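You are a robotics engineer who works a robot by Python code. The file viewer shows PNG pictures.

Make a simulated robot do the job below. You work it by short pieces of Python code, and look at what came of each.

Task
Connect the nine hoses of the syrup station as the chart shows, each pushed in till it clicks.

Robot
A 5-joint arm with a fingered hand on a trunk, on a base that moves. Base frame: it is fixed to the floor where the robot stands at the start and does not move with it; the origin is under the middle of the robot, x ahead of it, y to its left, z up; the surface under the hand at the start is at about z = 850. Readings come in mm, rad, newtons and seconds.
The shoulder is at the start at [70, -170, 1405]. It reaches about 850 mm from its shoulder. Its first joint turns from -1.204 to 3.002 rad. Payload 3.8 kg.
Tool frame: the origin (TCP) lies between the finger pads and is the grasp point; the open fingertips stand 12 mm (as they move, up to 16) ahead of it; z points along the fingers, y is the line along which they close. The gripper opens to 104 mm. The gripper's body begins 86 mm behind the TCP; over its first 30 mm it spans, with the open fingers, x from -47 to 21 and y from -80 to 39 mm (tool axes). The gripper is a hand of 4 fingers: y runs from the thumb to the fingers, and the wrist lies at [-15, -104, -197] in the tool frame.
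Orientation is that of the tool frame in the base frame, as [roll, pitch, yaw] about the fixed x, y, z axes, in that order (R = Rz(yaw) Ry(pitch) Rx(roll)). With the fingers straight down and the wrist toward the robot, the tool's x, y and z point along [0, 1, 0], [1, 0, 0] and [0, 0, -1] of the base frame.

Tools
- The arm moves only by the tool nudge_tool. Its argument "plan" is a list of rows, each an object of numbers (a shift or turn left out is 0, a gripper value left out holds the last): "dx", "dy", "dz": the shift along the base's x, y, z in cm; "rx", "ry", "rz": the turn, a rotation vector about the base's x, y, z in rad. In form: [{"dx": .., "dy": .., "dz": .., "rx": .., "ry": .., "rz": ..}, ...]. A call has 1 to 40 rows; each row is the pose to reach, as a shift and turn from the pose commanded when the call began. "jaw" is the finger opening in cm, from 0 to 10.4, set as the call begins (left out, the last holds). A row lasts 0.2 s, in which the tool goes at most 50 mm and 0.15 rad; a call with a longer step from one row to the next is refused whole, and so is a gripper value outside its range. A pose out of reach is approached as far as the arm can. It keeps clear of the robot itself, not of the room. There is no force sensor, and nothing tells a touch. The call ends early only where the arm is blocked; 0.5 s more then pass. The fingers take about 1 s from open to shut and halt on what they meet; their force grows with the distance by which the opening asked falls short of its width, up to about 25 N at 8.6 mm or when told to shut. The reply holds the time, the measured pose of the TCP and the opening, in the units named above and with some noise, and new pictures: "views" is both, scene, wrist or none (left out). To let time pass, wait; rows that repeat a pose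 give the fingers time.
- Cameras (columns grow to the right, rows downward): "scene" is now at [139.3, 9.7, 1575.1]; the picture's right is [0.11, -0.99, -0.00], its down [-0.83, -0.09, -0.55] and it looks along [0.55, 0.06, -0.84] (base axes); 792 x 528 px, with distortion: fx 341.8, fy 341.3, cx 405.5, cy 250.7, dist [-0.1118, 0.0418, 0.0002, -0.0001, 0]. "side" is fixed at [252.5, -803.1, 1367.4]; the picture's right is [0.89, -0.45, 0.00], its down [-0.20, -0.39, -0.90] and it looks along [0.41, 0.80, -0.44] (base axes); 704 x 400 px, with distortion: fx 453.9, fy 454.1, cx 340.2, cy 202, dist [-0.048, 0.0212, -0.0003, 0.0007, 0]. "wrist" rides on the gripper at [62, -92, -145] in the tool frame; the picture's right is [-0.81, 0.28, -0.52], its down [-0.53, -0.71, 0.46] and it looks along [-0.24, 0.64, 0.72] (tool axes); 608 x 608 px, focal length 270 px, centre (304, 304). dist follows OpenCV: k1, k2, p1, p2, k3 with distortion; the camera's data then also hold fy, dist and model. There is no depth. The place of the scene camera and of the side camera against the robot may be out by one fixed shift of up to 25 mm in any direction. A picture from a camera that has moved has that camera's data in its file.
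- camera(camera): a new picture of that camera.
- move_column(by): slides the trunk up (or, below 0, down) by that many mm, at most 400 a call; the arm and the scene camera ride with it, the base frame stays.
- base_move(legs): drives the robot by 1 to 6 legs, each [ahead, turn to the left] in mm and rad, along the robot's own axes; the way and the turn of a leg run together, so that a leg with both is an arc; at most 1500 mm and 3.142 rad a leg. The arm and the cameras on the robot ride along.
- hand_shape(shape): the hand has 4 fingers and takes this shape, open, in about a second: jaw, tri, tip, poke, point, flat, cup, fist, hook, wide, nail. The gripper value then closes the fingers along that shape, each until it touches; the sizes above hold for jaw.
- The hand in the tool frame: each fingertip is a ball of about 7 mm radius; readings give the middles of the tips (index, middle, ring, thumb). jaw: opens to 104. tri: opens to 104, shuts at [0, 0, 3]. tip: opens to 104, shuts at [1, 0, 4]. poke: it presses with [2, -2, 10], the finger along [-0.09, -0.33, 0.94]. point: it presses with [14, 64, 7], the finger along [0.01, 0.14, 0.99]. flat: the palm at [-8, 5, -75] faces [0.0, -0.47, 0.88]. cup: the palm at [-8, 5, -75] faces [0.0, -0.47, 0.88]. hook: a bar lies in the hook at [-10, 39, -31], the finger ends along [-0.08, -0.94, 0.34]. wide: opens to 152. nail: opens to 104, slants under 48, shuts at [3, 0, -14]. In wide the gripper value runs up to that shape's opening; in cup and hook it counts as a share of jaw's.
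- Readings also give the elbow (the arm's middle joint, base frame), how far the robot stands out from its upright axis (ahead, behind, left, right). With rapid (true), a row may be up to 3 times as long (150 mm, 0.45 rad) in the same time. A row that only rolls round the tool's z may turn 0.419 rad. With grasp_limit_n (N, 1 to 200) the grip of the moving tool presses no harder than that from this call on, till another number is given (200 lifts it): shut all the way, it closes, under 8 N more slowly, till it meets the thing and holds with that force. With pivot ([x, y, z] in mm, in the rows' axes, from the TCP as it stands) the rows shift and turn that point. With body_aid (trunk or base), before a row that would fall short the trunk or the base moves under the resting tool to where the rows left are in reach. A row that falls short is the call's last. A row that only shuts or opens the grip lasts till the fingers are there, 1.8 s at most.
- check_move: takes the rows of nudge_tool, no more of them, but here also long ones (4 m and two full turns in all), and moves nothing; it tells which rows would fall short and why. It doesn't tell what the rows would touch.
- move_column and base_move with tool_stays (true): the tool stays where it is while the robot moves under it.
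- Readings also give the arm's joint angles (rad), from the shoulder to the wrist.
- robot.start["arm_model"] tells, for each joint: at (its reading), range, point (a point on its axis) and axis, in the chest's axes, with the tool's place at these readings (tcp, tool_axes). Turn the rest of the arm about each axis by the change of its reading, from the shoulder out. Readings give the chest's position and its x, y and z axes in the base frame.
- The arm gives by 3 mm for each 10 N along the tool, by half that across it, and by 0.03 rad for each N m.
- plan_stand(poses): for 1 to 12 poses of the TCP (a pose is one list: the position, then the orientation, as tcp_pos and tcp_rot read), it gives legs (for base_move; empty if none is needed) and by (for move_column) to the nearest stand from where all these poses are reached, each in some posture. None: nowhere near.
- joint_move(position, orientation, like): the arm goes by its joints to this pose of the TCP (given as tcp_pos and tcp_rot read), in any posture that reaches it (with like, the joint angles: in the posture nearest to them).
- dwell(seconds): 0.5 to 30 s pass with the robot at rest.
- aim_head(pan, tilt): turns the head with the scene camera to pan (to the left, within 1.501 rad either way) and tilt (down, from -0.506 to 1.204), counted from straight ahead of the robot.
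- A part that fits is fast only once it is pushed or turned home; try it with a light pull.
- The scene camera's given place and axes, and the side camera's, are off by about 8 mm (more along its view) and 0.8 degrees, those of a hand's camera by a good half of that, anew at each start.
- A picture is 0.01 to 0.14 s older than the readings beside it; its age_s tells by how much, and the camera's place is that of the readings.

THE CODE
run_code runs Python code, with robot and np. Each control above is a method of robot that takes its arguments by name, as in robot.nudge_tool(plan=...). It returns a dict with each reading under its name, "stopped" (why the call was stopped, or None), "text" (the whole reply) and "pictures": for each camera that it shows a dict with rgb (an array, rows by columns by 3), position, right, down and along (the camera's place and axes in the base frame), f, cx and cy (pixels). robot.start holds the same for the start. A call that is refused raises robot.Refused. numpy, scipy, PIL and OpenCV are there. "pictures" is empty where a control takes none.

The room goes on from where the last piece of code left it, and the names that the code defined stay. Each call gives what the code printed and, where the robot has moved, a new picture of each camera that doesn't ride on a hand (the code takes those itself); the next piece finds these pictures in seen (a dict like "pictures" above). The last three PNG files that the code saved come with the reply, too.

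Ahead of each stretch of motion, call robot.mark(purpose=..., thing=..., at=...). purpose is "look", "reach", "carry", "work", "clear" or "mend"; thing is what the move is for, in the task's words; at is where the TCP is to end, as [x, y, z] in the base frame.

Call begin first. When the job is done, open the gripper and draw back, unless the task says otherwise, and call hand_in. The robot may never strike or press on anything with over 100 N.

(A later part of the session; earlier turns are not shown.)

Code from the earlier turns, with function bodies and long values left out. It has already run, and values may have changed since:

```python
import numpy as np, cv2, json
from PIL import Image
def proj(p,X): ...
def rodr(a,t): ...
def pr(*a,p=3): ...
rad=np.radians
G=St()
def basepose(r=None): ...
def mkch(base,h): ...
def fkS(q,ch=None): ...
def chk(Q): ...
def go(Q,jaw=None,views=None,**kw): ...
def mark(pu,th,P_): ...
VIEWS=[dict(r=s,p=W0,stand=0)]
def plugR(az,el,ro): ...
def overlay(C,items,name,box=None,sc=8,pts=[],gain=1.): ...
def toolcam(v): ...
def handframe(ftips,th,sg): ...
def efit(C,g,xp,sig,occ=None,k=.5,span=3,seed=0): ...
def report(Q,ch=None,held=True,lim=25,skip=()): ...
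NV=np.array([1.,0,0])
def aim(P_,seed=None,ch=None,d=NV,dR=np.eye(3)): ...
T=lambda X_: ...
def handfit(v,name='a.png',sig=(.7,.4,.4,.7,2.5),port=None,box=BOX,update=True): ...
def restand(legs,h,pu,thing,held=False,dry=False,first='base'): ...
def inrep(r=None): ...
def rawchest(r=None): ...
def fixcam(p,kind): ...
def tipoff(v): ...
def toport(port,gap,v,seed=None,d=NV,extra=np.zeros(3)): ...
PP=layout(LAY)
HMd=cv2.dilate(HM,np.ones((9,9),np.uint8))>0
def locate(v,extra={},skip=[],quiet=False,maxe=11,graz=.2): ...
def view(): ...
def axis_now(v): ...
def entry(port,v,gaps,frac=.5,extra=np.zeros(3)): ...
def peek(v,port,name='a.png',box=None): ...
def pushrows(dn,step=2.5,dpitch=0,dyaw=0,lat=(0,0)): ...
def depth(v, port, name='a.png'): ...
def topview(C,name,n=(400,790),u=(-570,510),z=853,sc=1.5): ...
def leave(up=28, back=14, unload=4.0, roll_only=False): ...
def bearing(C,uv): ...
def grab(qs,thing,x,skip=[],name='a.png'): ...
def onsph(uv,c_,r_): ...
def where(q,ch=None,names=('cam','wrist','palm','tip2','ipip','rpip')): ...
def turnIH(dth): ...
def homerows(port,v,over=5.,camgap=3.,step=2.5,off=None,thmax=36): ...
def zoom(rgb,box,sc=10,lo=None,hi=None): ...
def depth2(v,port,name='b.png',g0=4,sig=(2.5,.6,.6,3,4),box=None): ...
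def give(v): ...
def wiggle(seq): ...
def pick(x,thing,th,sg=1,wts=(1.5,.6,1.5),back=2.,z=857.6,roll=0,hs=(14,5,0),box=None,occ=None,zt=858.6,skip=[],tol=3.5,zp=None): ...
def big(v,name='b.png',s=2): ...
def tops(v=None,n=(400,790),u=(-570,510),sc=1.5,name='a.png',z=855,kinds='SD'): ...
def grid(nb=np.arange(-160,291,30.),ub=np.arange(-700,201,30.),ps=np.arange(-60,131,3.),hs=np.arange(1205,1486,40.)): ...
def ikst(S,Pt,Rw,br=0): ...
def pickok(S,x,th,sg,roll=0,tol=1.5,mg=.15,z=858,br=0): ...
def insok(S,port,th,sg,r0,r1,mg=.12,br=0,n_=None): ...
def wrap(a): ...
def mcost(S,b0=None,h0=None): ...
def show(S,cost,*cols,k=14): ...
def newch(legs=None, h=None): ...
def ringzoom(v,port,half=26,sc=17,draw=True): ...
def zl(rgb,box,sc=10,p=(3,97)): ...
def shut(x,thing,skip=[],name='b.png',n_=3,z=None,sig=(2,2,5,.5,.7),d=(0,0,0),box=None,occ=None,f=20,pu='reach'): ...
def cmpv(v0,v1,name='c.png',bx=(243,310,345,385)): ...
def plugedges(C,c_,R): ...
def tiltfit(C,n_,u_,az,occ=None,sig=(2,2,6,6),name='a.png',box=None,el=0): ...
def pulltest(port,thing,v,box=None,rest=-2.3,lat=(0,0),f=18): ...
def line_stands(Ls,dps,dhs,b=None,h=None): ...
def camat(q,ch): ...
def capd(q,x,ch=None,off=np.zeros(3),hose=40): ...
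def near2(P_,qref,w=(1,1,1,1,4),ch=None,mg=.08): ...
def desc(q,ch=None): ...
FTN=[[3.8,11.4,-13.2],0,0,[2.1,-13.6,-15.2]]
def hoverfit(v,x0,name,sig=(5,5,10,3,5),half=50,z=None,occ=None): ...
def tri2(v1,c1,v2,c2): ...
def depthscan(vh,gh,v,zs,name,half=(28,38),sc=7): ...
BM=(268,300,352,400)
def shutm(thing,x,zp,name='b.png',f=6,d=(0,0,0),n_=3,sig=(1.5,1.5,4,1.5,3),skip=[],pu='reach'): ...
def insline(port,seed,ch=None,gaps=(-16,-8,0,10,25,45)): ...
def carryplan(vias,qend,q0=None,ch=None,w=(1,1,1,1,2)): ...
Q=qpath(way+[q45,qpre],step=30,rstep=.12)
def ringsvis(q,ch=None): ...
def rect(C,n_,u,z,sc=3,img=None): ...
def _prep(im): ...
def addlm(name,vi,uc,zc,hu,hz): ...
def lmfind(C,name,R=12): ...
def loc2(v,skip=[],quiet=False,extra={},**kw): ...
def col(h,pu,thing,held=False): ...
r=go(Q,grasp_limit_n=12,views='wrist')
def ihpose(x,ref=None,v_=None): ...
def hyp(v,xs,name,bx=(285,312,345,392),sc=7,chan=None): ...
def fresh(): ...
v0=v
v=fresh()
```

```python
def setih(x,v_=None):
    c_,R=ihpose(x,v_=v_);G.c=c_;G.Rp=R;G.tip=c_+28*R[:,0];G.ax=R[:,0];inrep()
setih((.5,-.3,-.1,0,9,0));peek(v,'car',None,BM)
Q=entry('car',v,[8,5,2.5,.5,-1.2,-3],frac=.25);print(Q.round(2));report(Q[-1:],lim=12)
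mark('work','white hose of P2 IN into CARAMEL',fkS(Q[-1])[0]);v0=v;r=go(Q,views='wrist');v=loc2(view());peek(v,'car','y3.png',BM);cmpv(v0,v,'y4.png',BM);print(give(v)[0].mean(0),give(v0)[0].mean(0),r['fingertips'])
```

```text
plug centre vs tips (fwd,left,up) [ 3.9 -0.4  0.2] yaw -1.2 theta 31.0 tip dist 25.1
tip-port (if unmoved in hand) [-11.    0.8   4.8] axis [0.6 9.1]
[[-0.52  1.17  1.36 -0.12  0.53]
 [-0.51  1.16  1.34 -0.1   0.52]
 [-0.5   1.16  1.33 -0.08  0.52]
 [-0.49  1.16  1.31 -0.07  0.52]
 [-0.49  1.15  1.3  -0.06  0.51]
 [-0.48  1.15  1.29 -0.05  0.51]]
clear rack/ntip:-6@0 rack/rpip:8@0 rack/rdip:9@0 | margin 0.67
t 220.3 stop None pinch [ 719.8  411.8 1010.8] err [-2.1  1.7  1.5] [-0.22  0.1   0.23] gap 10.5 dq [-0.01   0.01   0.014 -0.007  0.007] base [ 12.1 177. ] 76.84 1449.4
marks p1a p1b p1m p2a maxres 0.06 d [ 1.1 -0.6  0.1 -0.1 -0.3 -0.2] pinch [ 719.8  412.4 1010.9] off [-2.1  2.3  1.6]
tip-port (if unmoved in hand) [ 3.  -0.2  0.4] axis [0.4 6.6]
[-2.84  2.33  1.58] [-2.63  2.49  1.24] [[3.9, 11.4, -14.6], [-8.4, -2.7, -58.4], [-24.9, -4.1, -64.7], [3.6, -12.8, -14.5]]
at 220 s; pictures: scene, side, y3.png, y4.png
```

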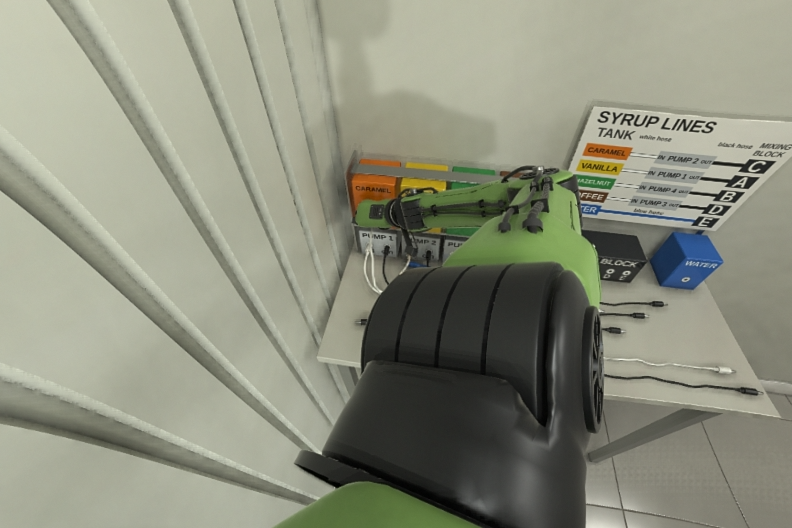

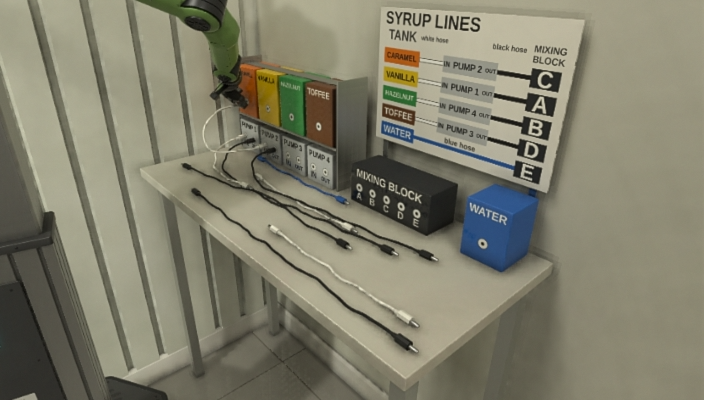

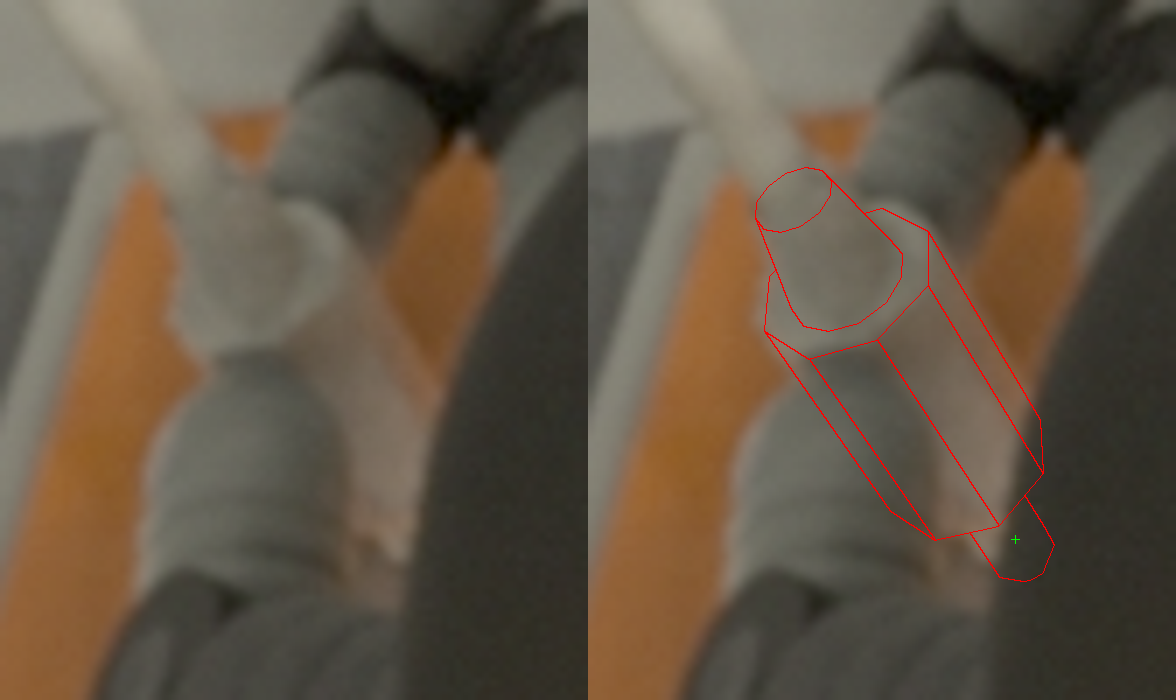

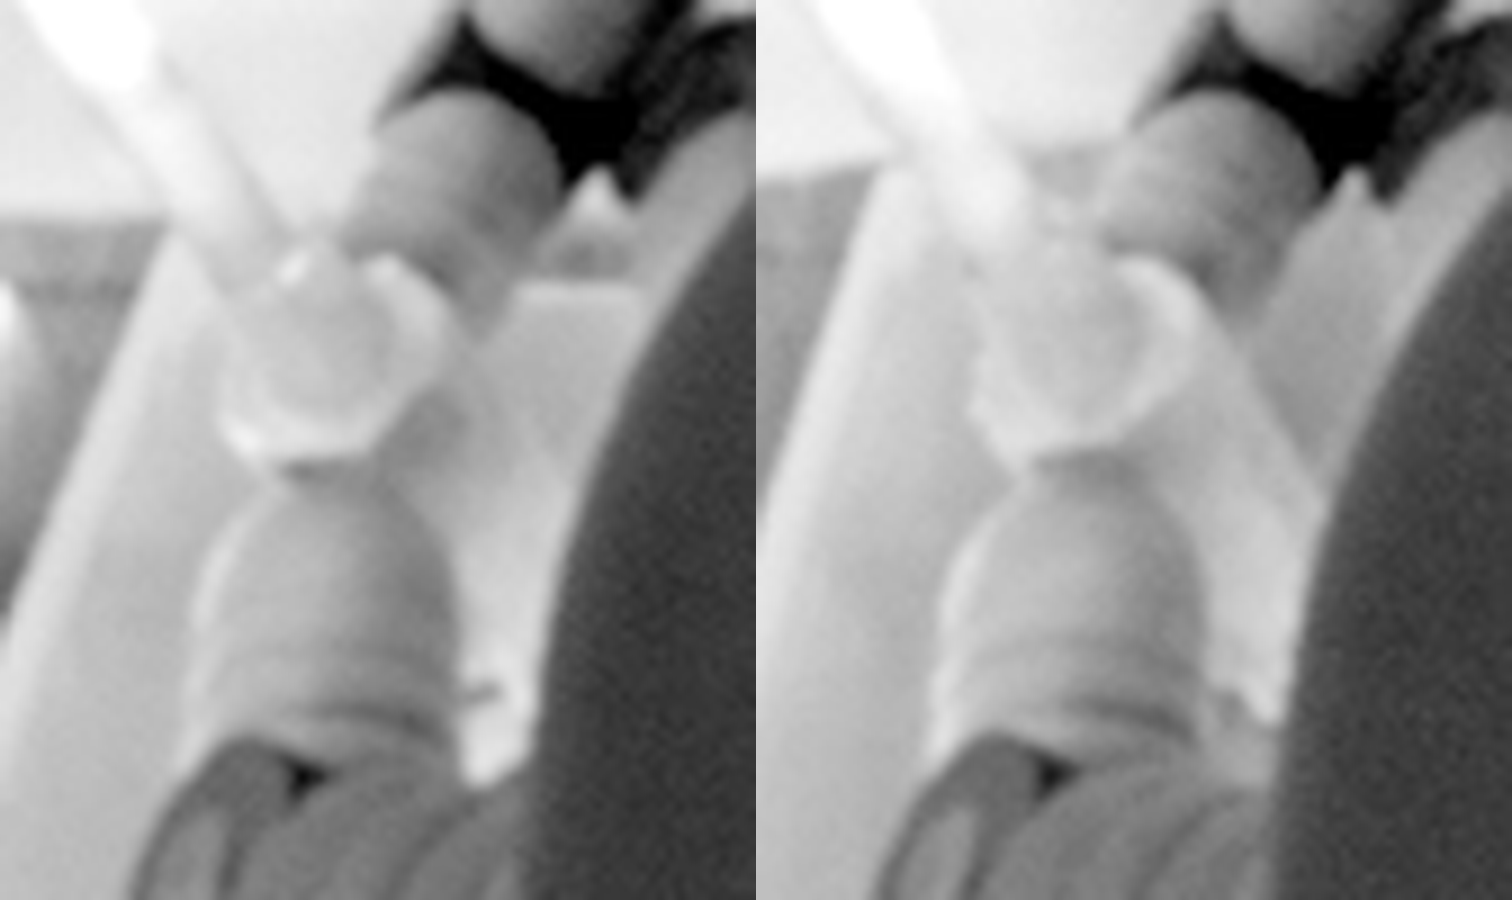

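```python
def theta(): return np.degrees(np.arctan2(G.ax[2],abs(G.ax[0])))
def homem(port,v,thT=43,over=7.,step=2.5,off=None):
    off=(v['off'] if off is None else np.array(off,float)).copy();off[0]=0
    if thT>theta(): turnIH(thT-theta())
    p_,R=fkS(G.q);a0=R@G.ax;c0=p_+R@G.c;c1=PP[port]-off+[15.3-28+over,0,0];n_=int(np.ceil((c1[0]-c0[0])/step));Q=[];q=G.q
    for t in np.linspace(0,1,n_+1)[1:]:
        s=min(1,t*1.7);d=a0*(1-s)+NV*s;d/=np.linalg.norm(d);c_=c0+(c1-c0)*[t,s,s]
        q,ro,e=aim(c_+28*d,q,d=d);Q.append(q)
        if e>.2: print('AIM ERR',e)
    pr('theta',theta(),'travel',c1-c0,'axis from',np.degrees(a0[1:]),'roll',ro,p=1)
    return np.array(Q)
Q=homem('car',v,44,over=7.5);print(Q.round(2)[[0,-1]]);report([aim(PP['car']+[15.3,0,0],Q[-1])[0]],lim=8)
v0=v;r=go(Q,grasp_limit_n=18,views='wrist');v=loc2(view());peek(v,'car','y5.png',BM);print(give(v)[0].mean(0),r['fingertips'])
```

```text
theta 43.99451681691504 travel [17.3  0.3  4. ] axis from [ 1.6 -6.2] roll -3.1065879793374194
[[-0.48  1.15  1.3  -0.08  0.48]
 [-0.43  1.12  1.29 -0.15  0.37]]
clear rack/ntip:-16@0 rack/rpip:2@0 rack/rdip:3@0 rack/plug:5@0 | margin 0.71
t 222.2 stop None pinch [ 732.1  411.7 1014. ] err [-7.2  1.2  1. ] [-0.02  0.4   0.15] gap 11.0 dq [-0.01   0.004  0.017 -0.01   0.007] base [ 12.1 177. ] 76.84 1449.4
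marks p1a p1b p1m p2a maxres 0.06 d [ 1.9 -0.   0.7 -0.4 -0.5  0.3] pinch [ 733.5  412.4 1014.3] off [-5.7  1.9  1.5]
tip-port (if unmoved in hand) [17.1 -0.3 -0.3] axis [ 0.2 -0.3]
[-6.52  1.55  0.36] [[10.2, 9.9, -15.1], [-8.4, -2.7, -58.4], [-24.9, -4.1, -64.7], [5.1, -13.4, -15.6]]
at 222 s; pictures: scene, side, y5.png
```

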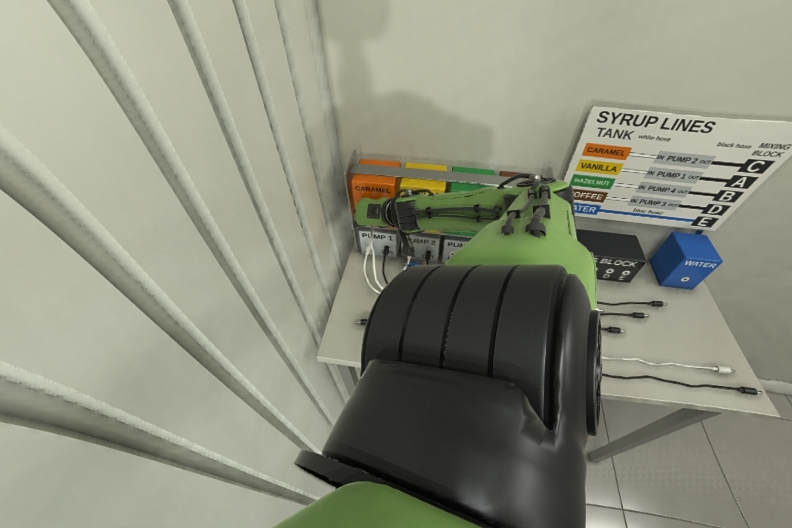

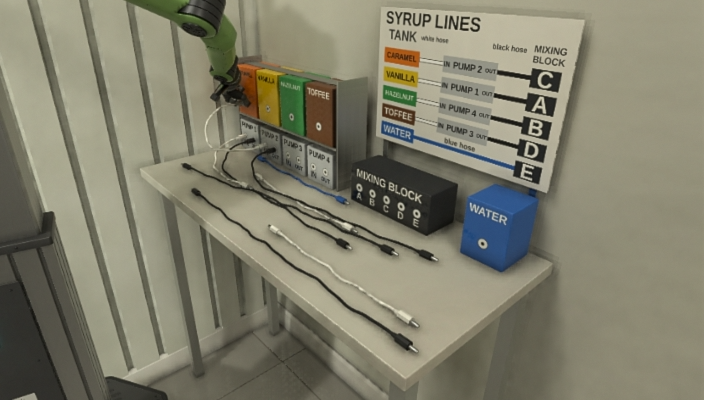

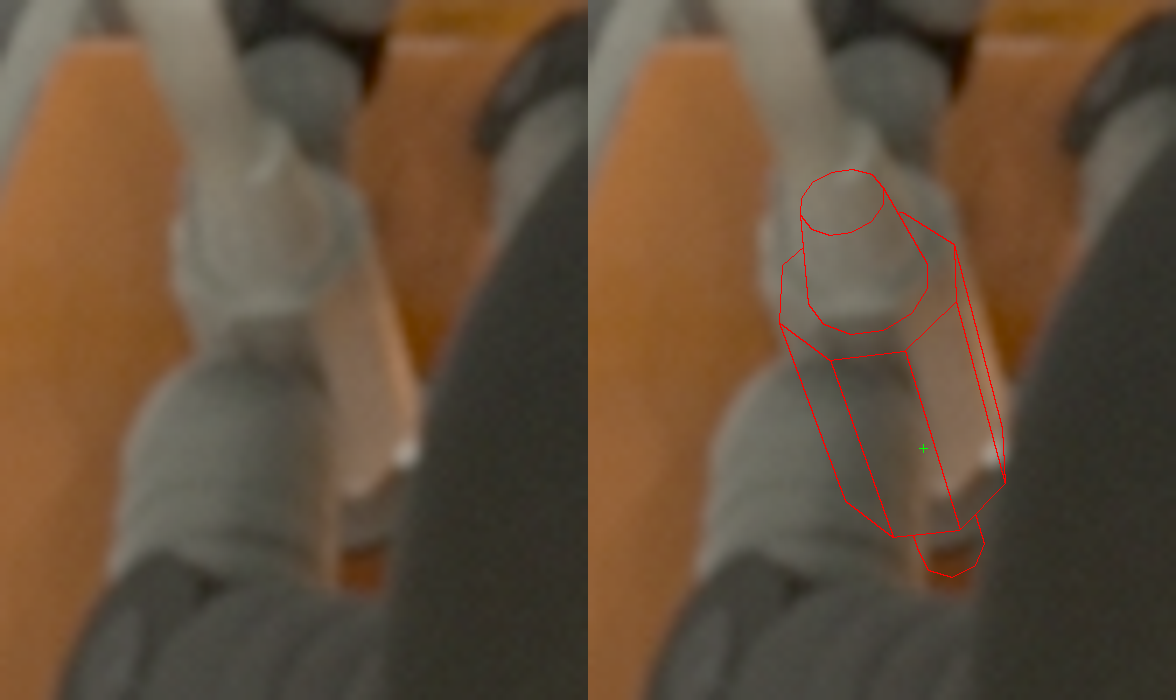

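```python
def gapview(v,port,gs=(0,2,4),name='g.png',roll=None,bx=None,sc=7):
    Tp,TR=v['T'];Rw=TR@G.Rp;ro=np.arctan2(Rw[2,1],Rw[1,1]) if roll is None else roll;ims=[];bx=bx or ((282,308,340,392) if G.sg<0 else (245,305,350,395));C=dict(v['C'])
    w_=C['rgb'][bx[1]:bx[3],bx[0]:bx[2]];lo,hi=np.percentile(w_,(1,99.5));C['rgb']=(np.clip((C['rgb']-lo)/(hi-lo),0,1)**.8*255).astype(np.uint8)
    for i,g_ in enumerate(gs):
        im=overlay(C,[(PP[port]-[12.75+g_,0,0],plugR(0,0,ro))],None,box=bx,sc=sc);ims.append(im if i==0 else im[:,im.shape[1]//2:])
    Image.fromarray(np.hstack(ims)).save(name)
gapview(v,'car',name='y6.png');xd,gd=depth2(v,'car','y7.png',g0=2,sig=(2,.3,.3,1.5,1.5),box=BM)
```

```text
shoulder gap,du,dz,yaw,pitch [ 2.2  0.1  0.8 -0.3 -0.5  0.4] 129
tips in plug frame [array([-5.9, 10.6, -5.7]), array([ -1.7, -12.8,  -3. ])]
at 222 s; pictures: y6.png, y7.png
```

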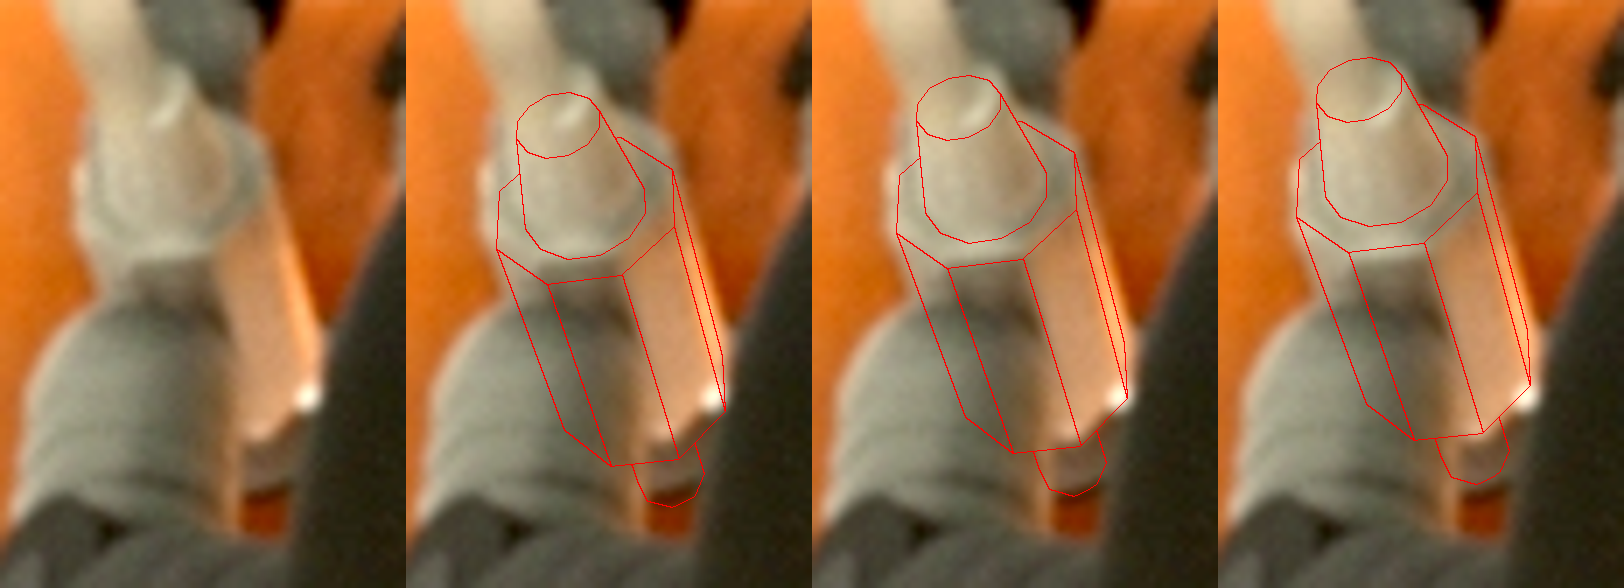

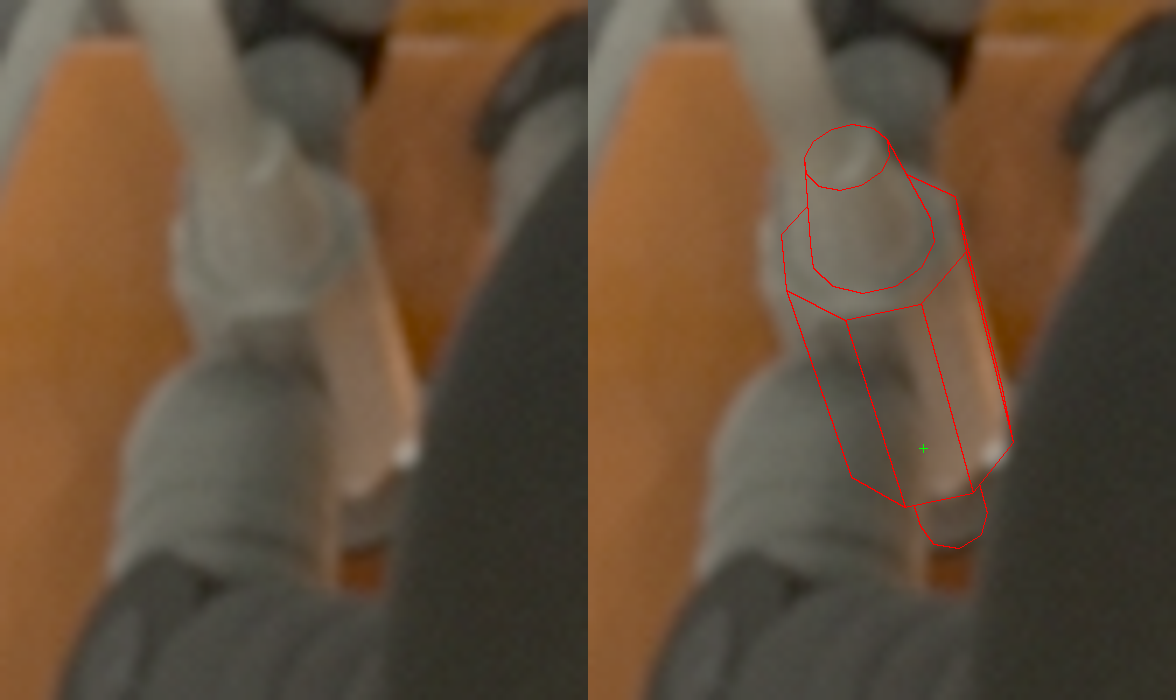

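```python
def seatfit(v,port,g0=1.):
    def g(x):
        R=plugR(rad(x[3]),rad(x[4]),x[5]);return PP[port]+[0,x[1],x[2]]-R[:,0]*(12.75+x[0]),R
    C=v['C'];m=np.zeros((608,608),np.uint8)
    uvn=proj(C,PP[port]+np.array([[a_,b_,c_] for a_ in(.5,16) for b_ in(-4,4) for c_ in(-4,4)]));cv2.fillConvexPoly(m,cv2.convexHull(np.round(uvn).astype(np.int32)),1)
    x,sc_=efit(C,g,[g0,0,0,0,0,0],[2,.2,.2,1.2,1.2,1],HMd|(m>0),k=1.);pr(port,'gap',x,round(sc_),p=1)
    uv=proj(C,g(x)[0])[0].round().astype(int);return overlay(C,[g(x)],None,box=(uv[0]-45,uv[1]-30,uv[0]+45,uv[1]+30),sc=6,gain=1.5)
Image.fromarray(np.hstack([seatfit(v,k) for k in('1in','1out','2in')])).save('y8.png')
```

```text
1in gap [ 1.9 -0.  -0.   0.   0.5  0.2] 124
1out gap [0.8 0.1 0.1 0.4 2.1 0.3] 355
2in gap [ 2.  -0.5  0.1  1.4  0.7  0.7] 279
at 222 s; pictures: y8.png
```

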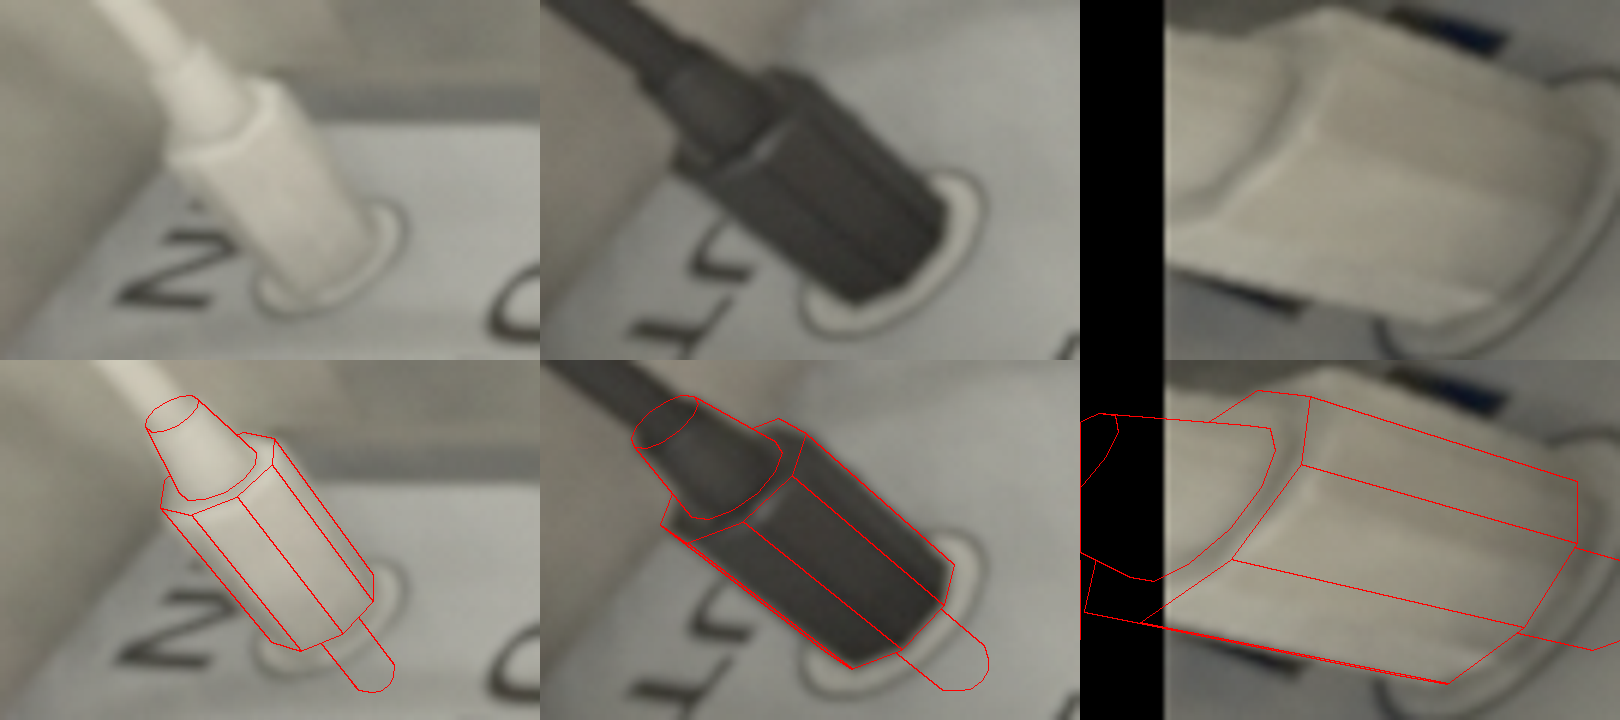

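```python
Q=pushrows(3.5,step=1.8,lat=(0,4.5));v0=v;r=go(Q,grasp_limit_n=20,views='wrist');v=loc2(view());print(give(v)[0].mean(0),r['fingertips'])
gapview(v,'car',name='y9.png');xd,gd=depth2(v,'car',None,g0=2,sig=(2,.3,.3,1.5,1.5),box=BM)
def facecmp(vs,port,name,hu=45,hz=22,sc=9):
    ims=[]
    for v_ in vs:
        im,mk=rect(v_['C'],748.7,(PP[port][1]-22,PP[port][1]+hu),(PP[port][2]-hz-10,PP[port][2]+hz-8),sc=sc);lo,hi=np.percentile(im,(1,99.5));ims.append((np.clip((im-lo)/(hi-lo),0,1)**.8*255).astype(np.uint8))
    Image.fromarray(np.hstack(ims)).save(name)
facecmp([v0,v],'car','z0.png')
```

```text
t 223.1 stop None pinch [ 733.2  412.6 1014.6] err [-9.6  2.3 -2.8] [0.03 0.22 0.69] gap 9.3 dq [-0.001 -0.011  0.012 -0.001 -0.012] base [ 12.1 177. ] 76.84 1449.4
marks p1a p1b p1m p2a maxres 0.08 d [ 1.3 -0.1  0.   0.3 -0.4 -0.3] pinch [ 734.5  414.5 1014.6] off [-8.2  4.  -2.7]
[-8.69  3.54 -3.1 ] [[5.2, 11.1, -14.3], [-8.4, -2.7, -58.4], [-25.0, -4.6, -66.4], [5.5, -12.9, -16.0]]
shoulder gap,du,dz,yaw,pitch [ 3.2  0.4  0.9 -2.5 -4.   0.5] 135
tips in plug frame [array([-0.3, 12.9, -3.4]), array([  0.3, -11.1,  -3.7])]
at 223 s; pictures: scene, side, y9.png, z0.png
```

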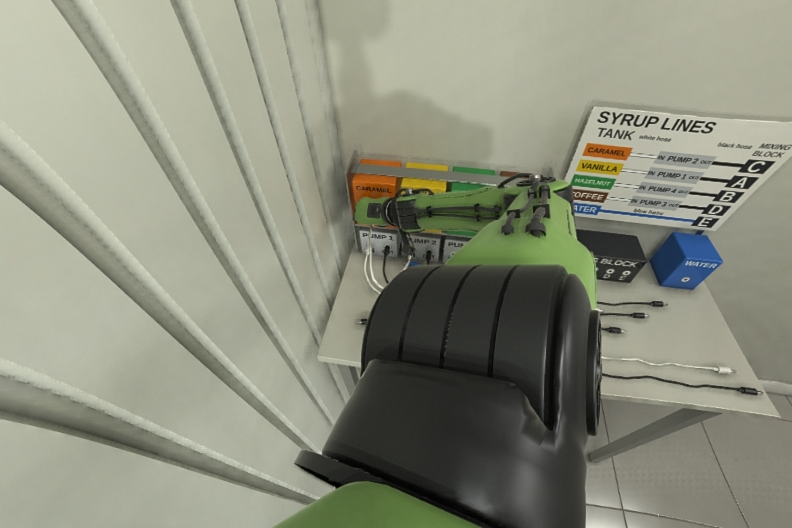

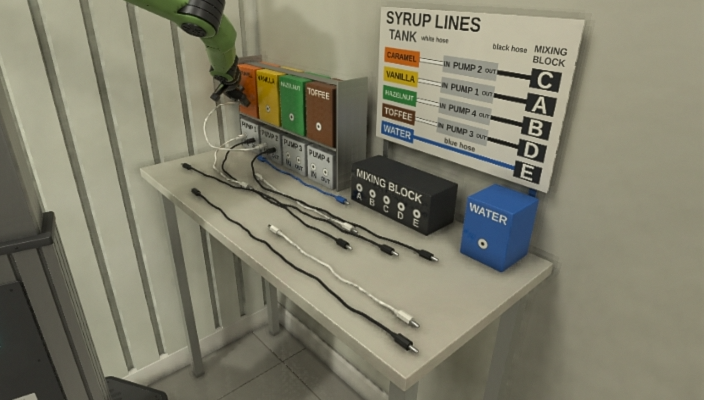

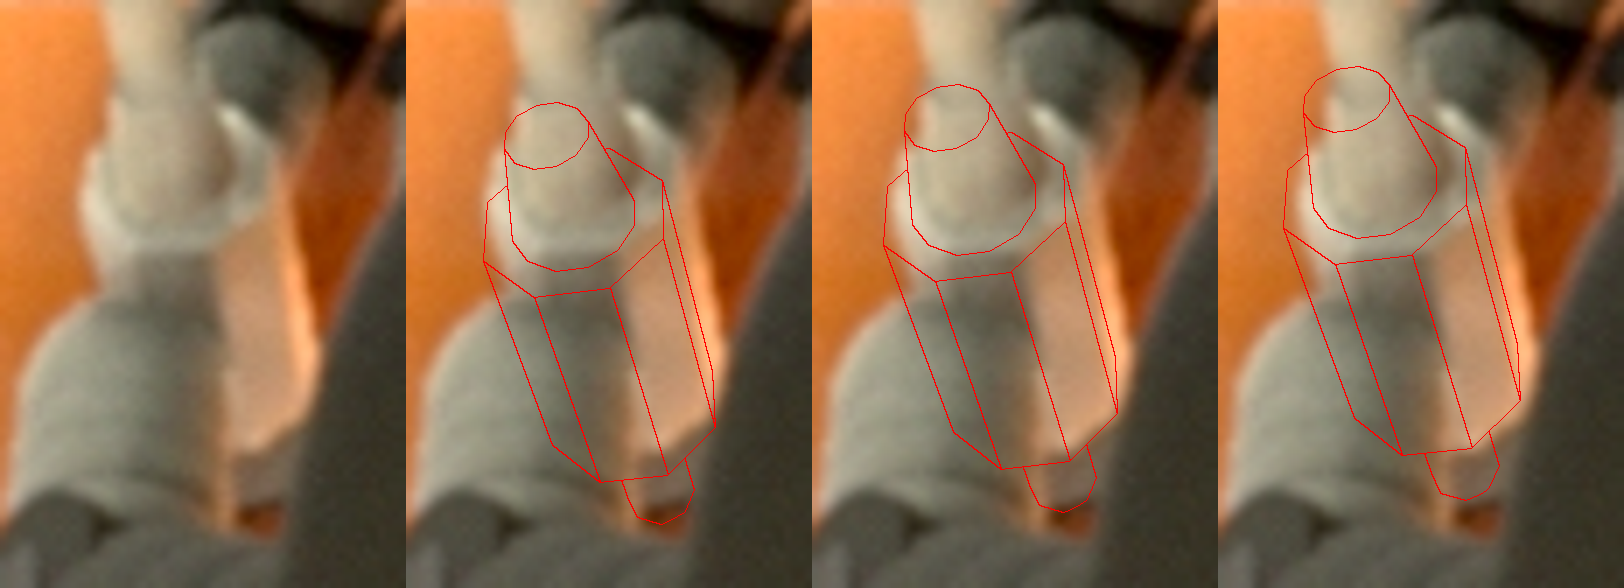

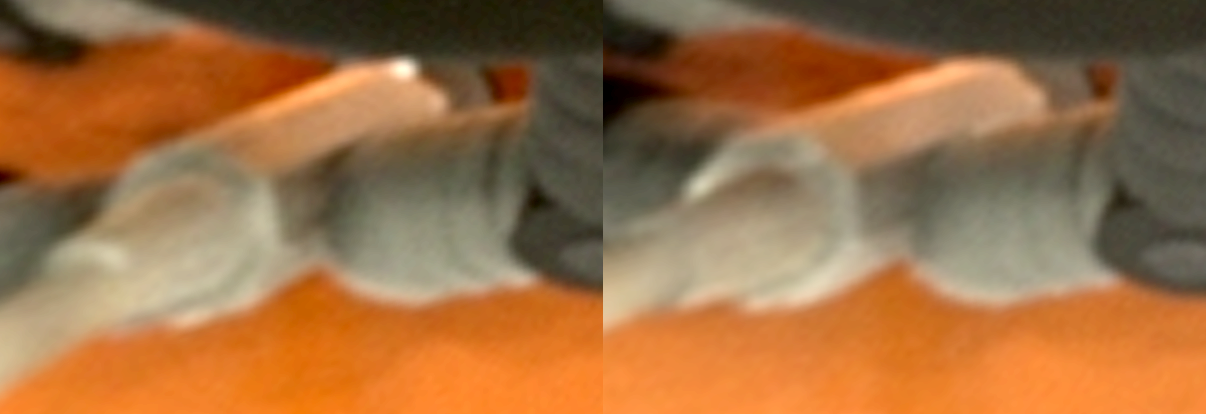

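```python
print(len(VIEWS));ims=[]
for i,k in ((73,'2in'),(74,'2in'),(74,'2out'),(74,'1out')):
    v_=VIEWS[i];C=v_['C'];uv=proj(C,PP[k]-[14,0,0])[0].round().astype(int);print(i,C['position'].round(),np.linalg.norm(C['position']-PP[k]).round())
    o=overlay(C,[(PP[k]-[12.75,0,0],plugR(0,0,0.3))],None,box=(uv[0]-34,uv[1]-22,uv[0]+34,uv[1]+22),sc=6,gain=1.6);ims.append(o)
Image.fromarray(np.hstack(ims)).save('z1.png')
vv=VIEWS[-4];print(vv['C']['position'])
ims=[]
for k in ('1in','1out','2in'):
    C=vv['C'];uv=proj(C,PP[k]-[14,0,0])[0].round().astype(int)
    ims.append(overlay(C,[(PP[k]-[12.75,0,0],plugR(0,0,{'1in':.2,'1out':.3,'2in':.7}[k]))],None,box=(uv[0]-45,uv[1]-32,uv[0]+45,uv[1]+32),sc=6,gain=1.5))
Image.fromarray(np.hstack(ims)).save('z2.png')
```

```text
92
73 [ 719.  406. 1031.] 164.0
74 [ 692.  415. 1098.] 231.0
74 [ 692.  415. 1098.] 257.0
74 [ 692.  415. 1098.] 212.0
[ 586.85  322.28 1069.54]
at 223 s; pictures: z1.png, z2.png
```

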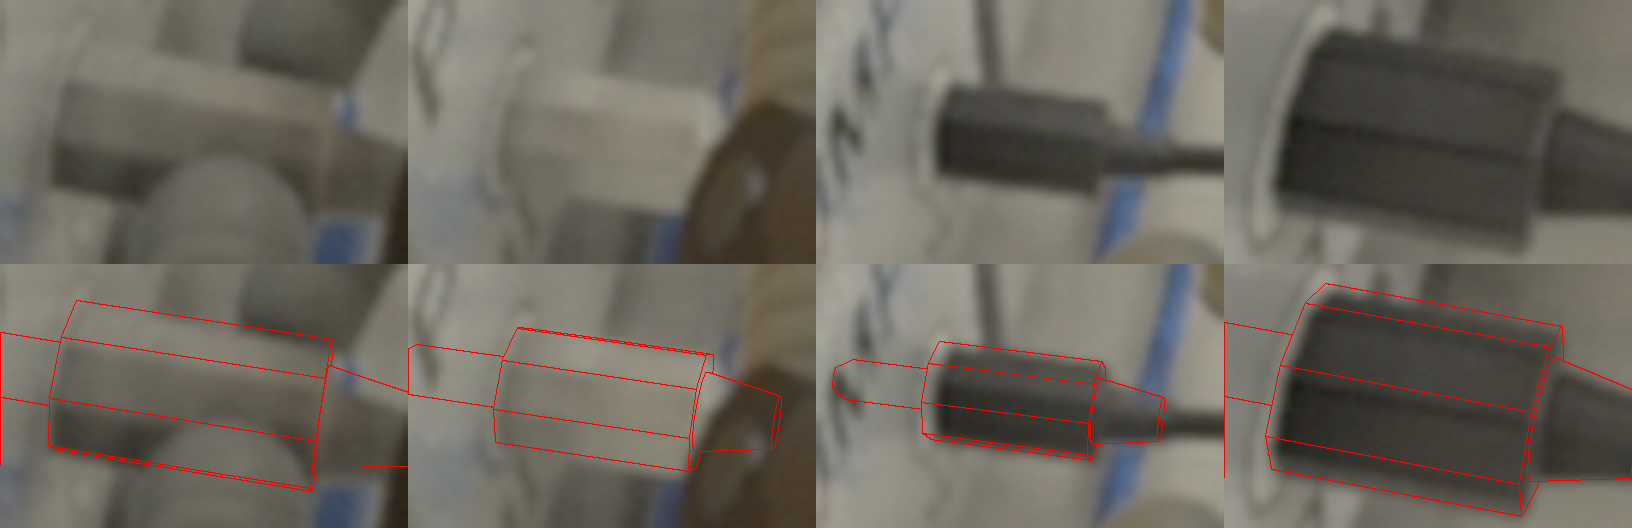

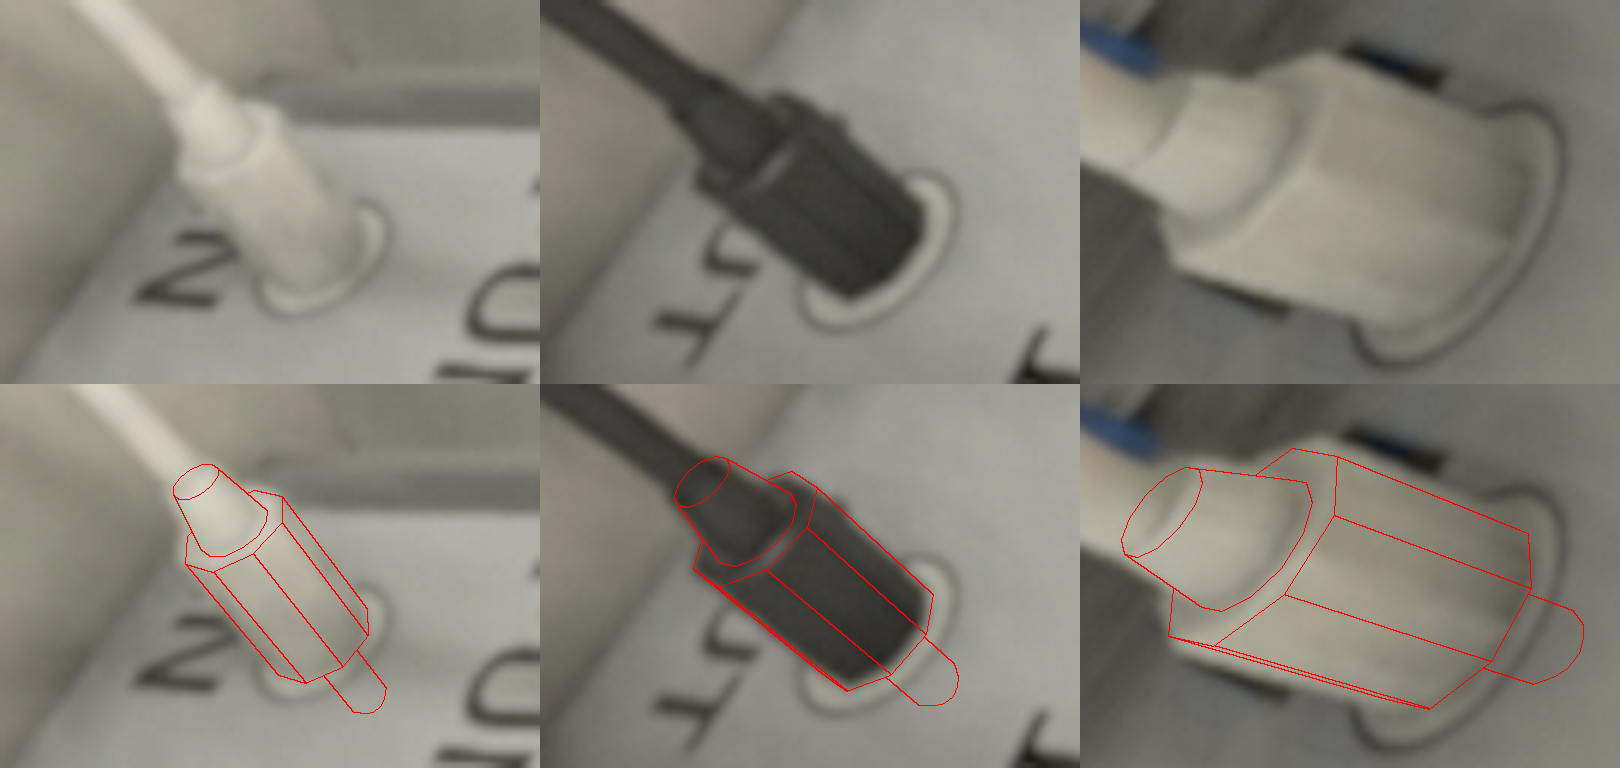

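```python
OFFp=np.array([-2.2,2.2,1.4])
def handat(port,dist,th,seed=None,off=None,dz=0,du=0,ch=None):
    # pose with the pinch on the port's axis, dist mm in front of the face, hand tilt th
    off=OFFp if off is None else off;sv=(G.c,G.Rp,G.tip,G.ax);m_,F=handframe(FTN,rad(th),G.sg);G.tip=m_;G.ax=F[:,0]
    q,ro,e=aim(PP[port]+[-dist,du,dz]-off,seed,ch);G.c,G.Rp,G.tip,G.ax=sv
    if e>.2: print('AIM ERR',e)
    return q
qa=handat('car',17,45,dz=-.5);qb=handat('car',25,47,qa,dz=-.7);qc=handat('car',34.5,50,qb,dz=-1);print(desc(qc))
mark('work','white hose of P2 IN into CARAMEL',fkS(qc)[0]);r=go([qa,qa,qb,qc],jaw=1.9,views='wrist');v=loc2(view());Tp,TR=v['T']
print('tips-port',[(Tp+TR@np.array(r['fingertips'][i])-PP['car']).round(1) for i in (0,3)])
gapview(v,'car',name='z3.png',bx=(280,315,342,405));xd,gd=depth2(v,'car',None,g0=2,sig=(2,.3,.3,1.5,2.5),box=BM)
```

```text
q [-0.44  1.11  1.45 -0.42  0.22] pinch [ 716.  410. 1013.] az 0 el 5 roll 5 cam [ 573.  314. 1064.] wrist [ 590.  320. 1155.] elbow [ 480.  100. 1300.]
t 224.5 stop None pinch [ 713.2  411.1 1014.6] err [-3.   0.6  1.7] [-0.12  0.13  0.14] gap 19.1 dq [-0.008  0.007  0.013 -0.007  0.005] base [ 12.1 177. ] 76.84 1449.4
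marks p1a p1b p1m p2a p2m maxres 0.15 d [ 1.2  0.3 -0.5  1.4 -0.3 -0.8] pinch [ 713.7  412.7 1013.6] off [-2.4  2.2  0.7]
tips-port [array([-34.9,  18.6,  -3.7]), array([-35.6, -15.7,   0.4])]
shoulder gap,du,dz,yaw,pitch [ 4.5 -0.2 -0.5 -0.5 -1.2  0.4] 59
tips in plug frame [array([-17.5,  18.5,  -3.9]), array([-18. , -15.8,   0.1])]
at 224 s; pictures: scene, side, z3.png
```

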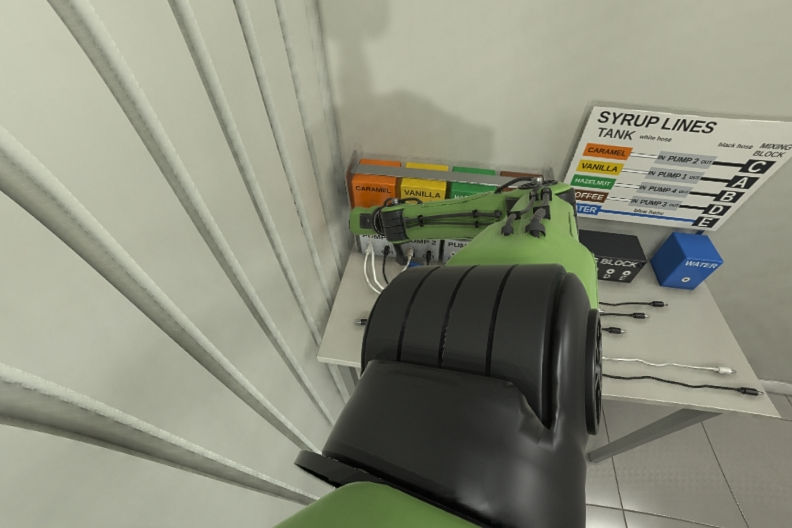

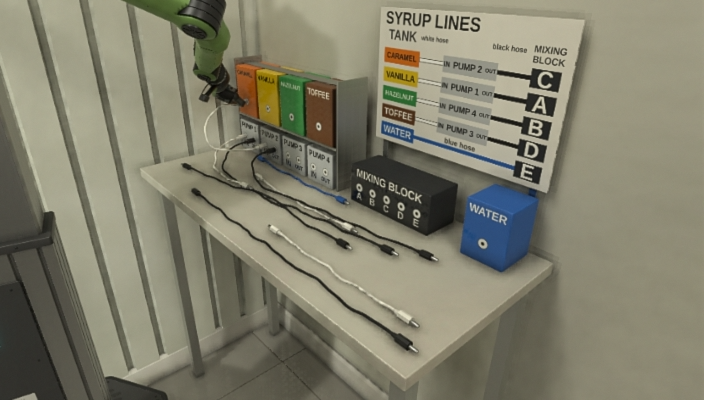

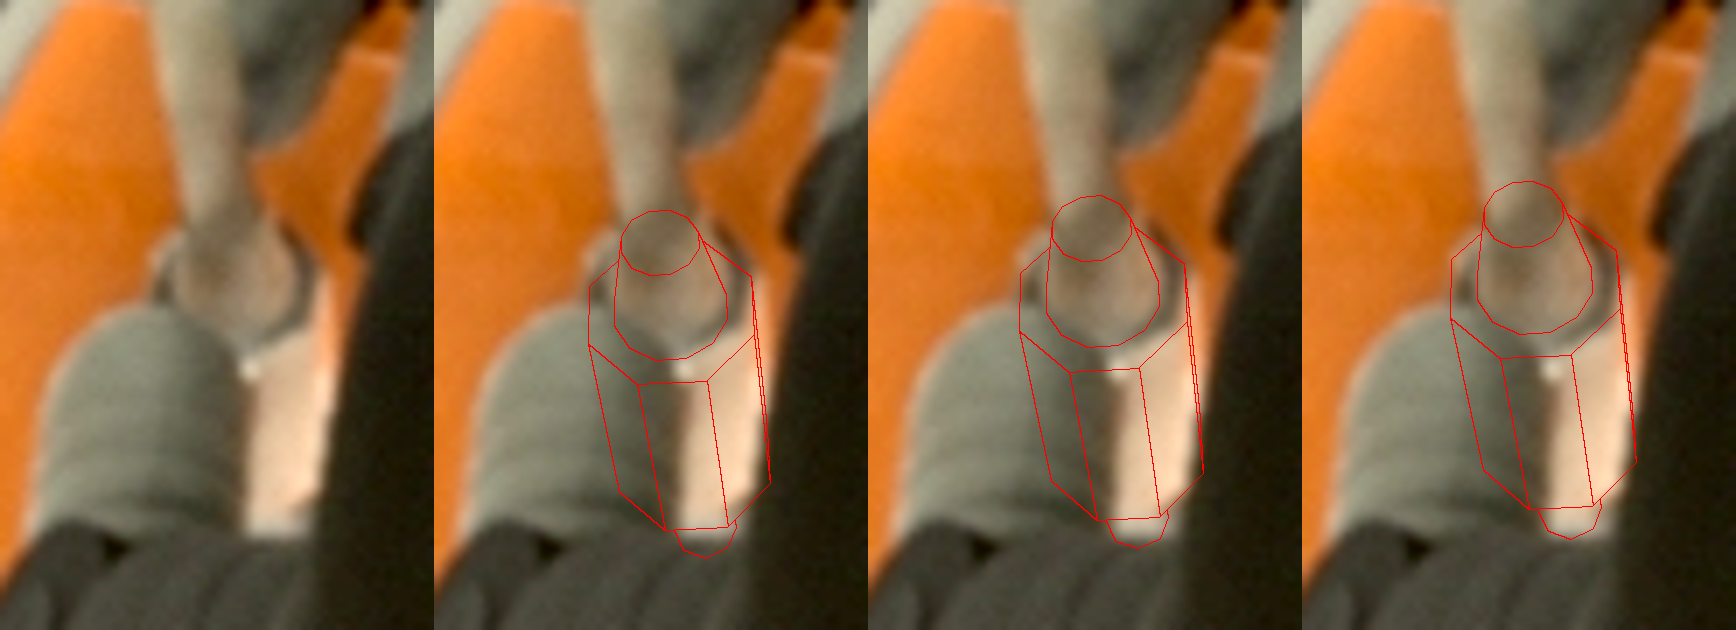

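```python
OFFp=np.array([-2.4,2.2,.9])
qc=handat('car',34.5,50,qc,dz=.3,du=-.2);r=go([qc,qc],jaw=0,grasp_limit_n=14,views='wrist');v=loc2(view());Tp,TR=v['T']
print('tips-port',[(Tp+TR@np.array(r['fingertips'][i])-PP['car']).round(1) for i in (0,3)],r['fingertips'])
gapview(v,'car',name='z4.png',bx=(280,315,342,405))
```

```text
t 225.4 stop None pinch [ 714.4  411.4 1015.8] err [-2.   1.3  1.1] [-0.1   0.13  0.32] gap 10.6 dq [-0.007  0.007  0.011 -0.006  0.006] base [ 12.1 177. ] 76.84 1449.4
marks p1a p1b p1m p2a p2m maxres 0.14 d [ 1.1 -0.5 -0.1  0.3 -0.3 -0.6] pinch [ 714.3  412.3 1015.3] off [-2.   2.1  0.6]
tips-port [array([-33.7,  11.8,  -2.5]), array([-34.2, -13. ,   2.3])] [[3.5, 11.2, -12.9], [-7.5, -4.2, -50.4], [-25.0, -6.8, -57.4], [2.5, -14.0, -15.1]]
at 225 s; pictures: scene, side, z4.png
```

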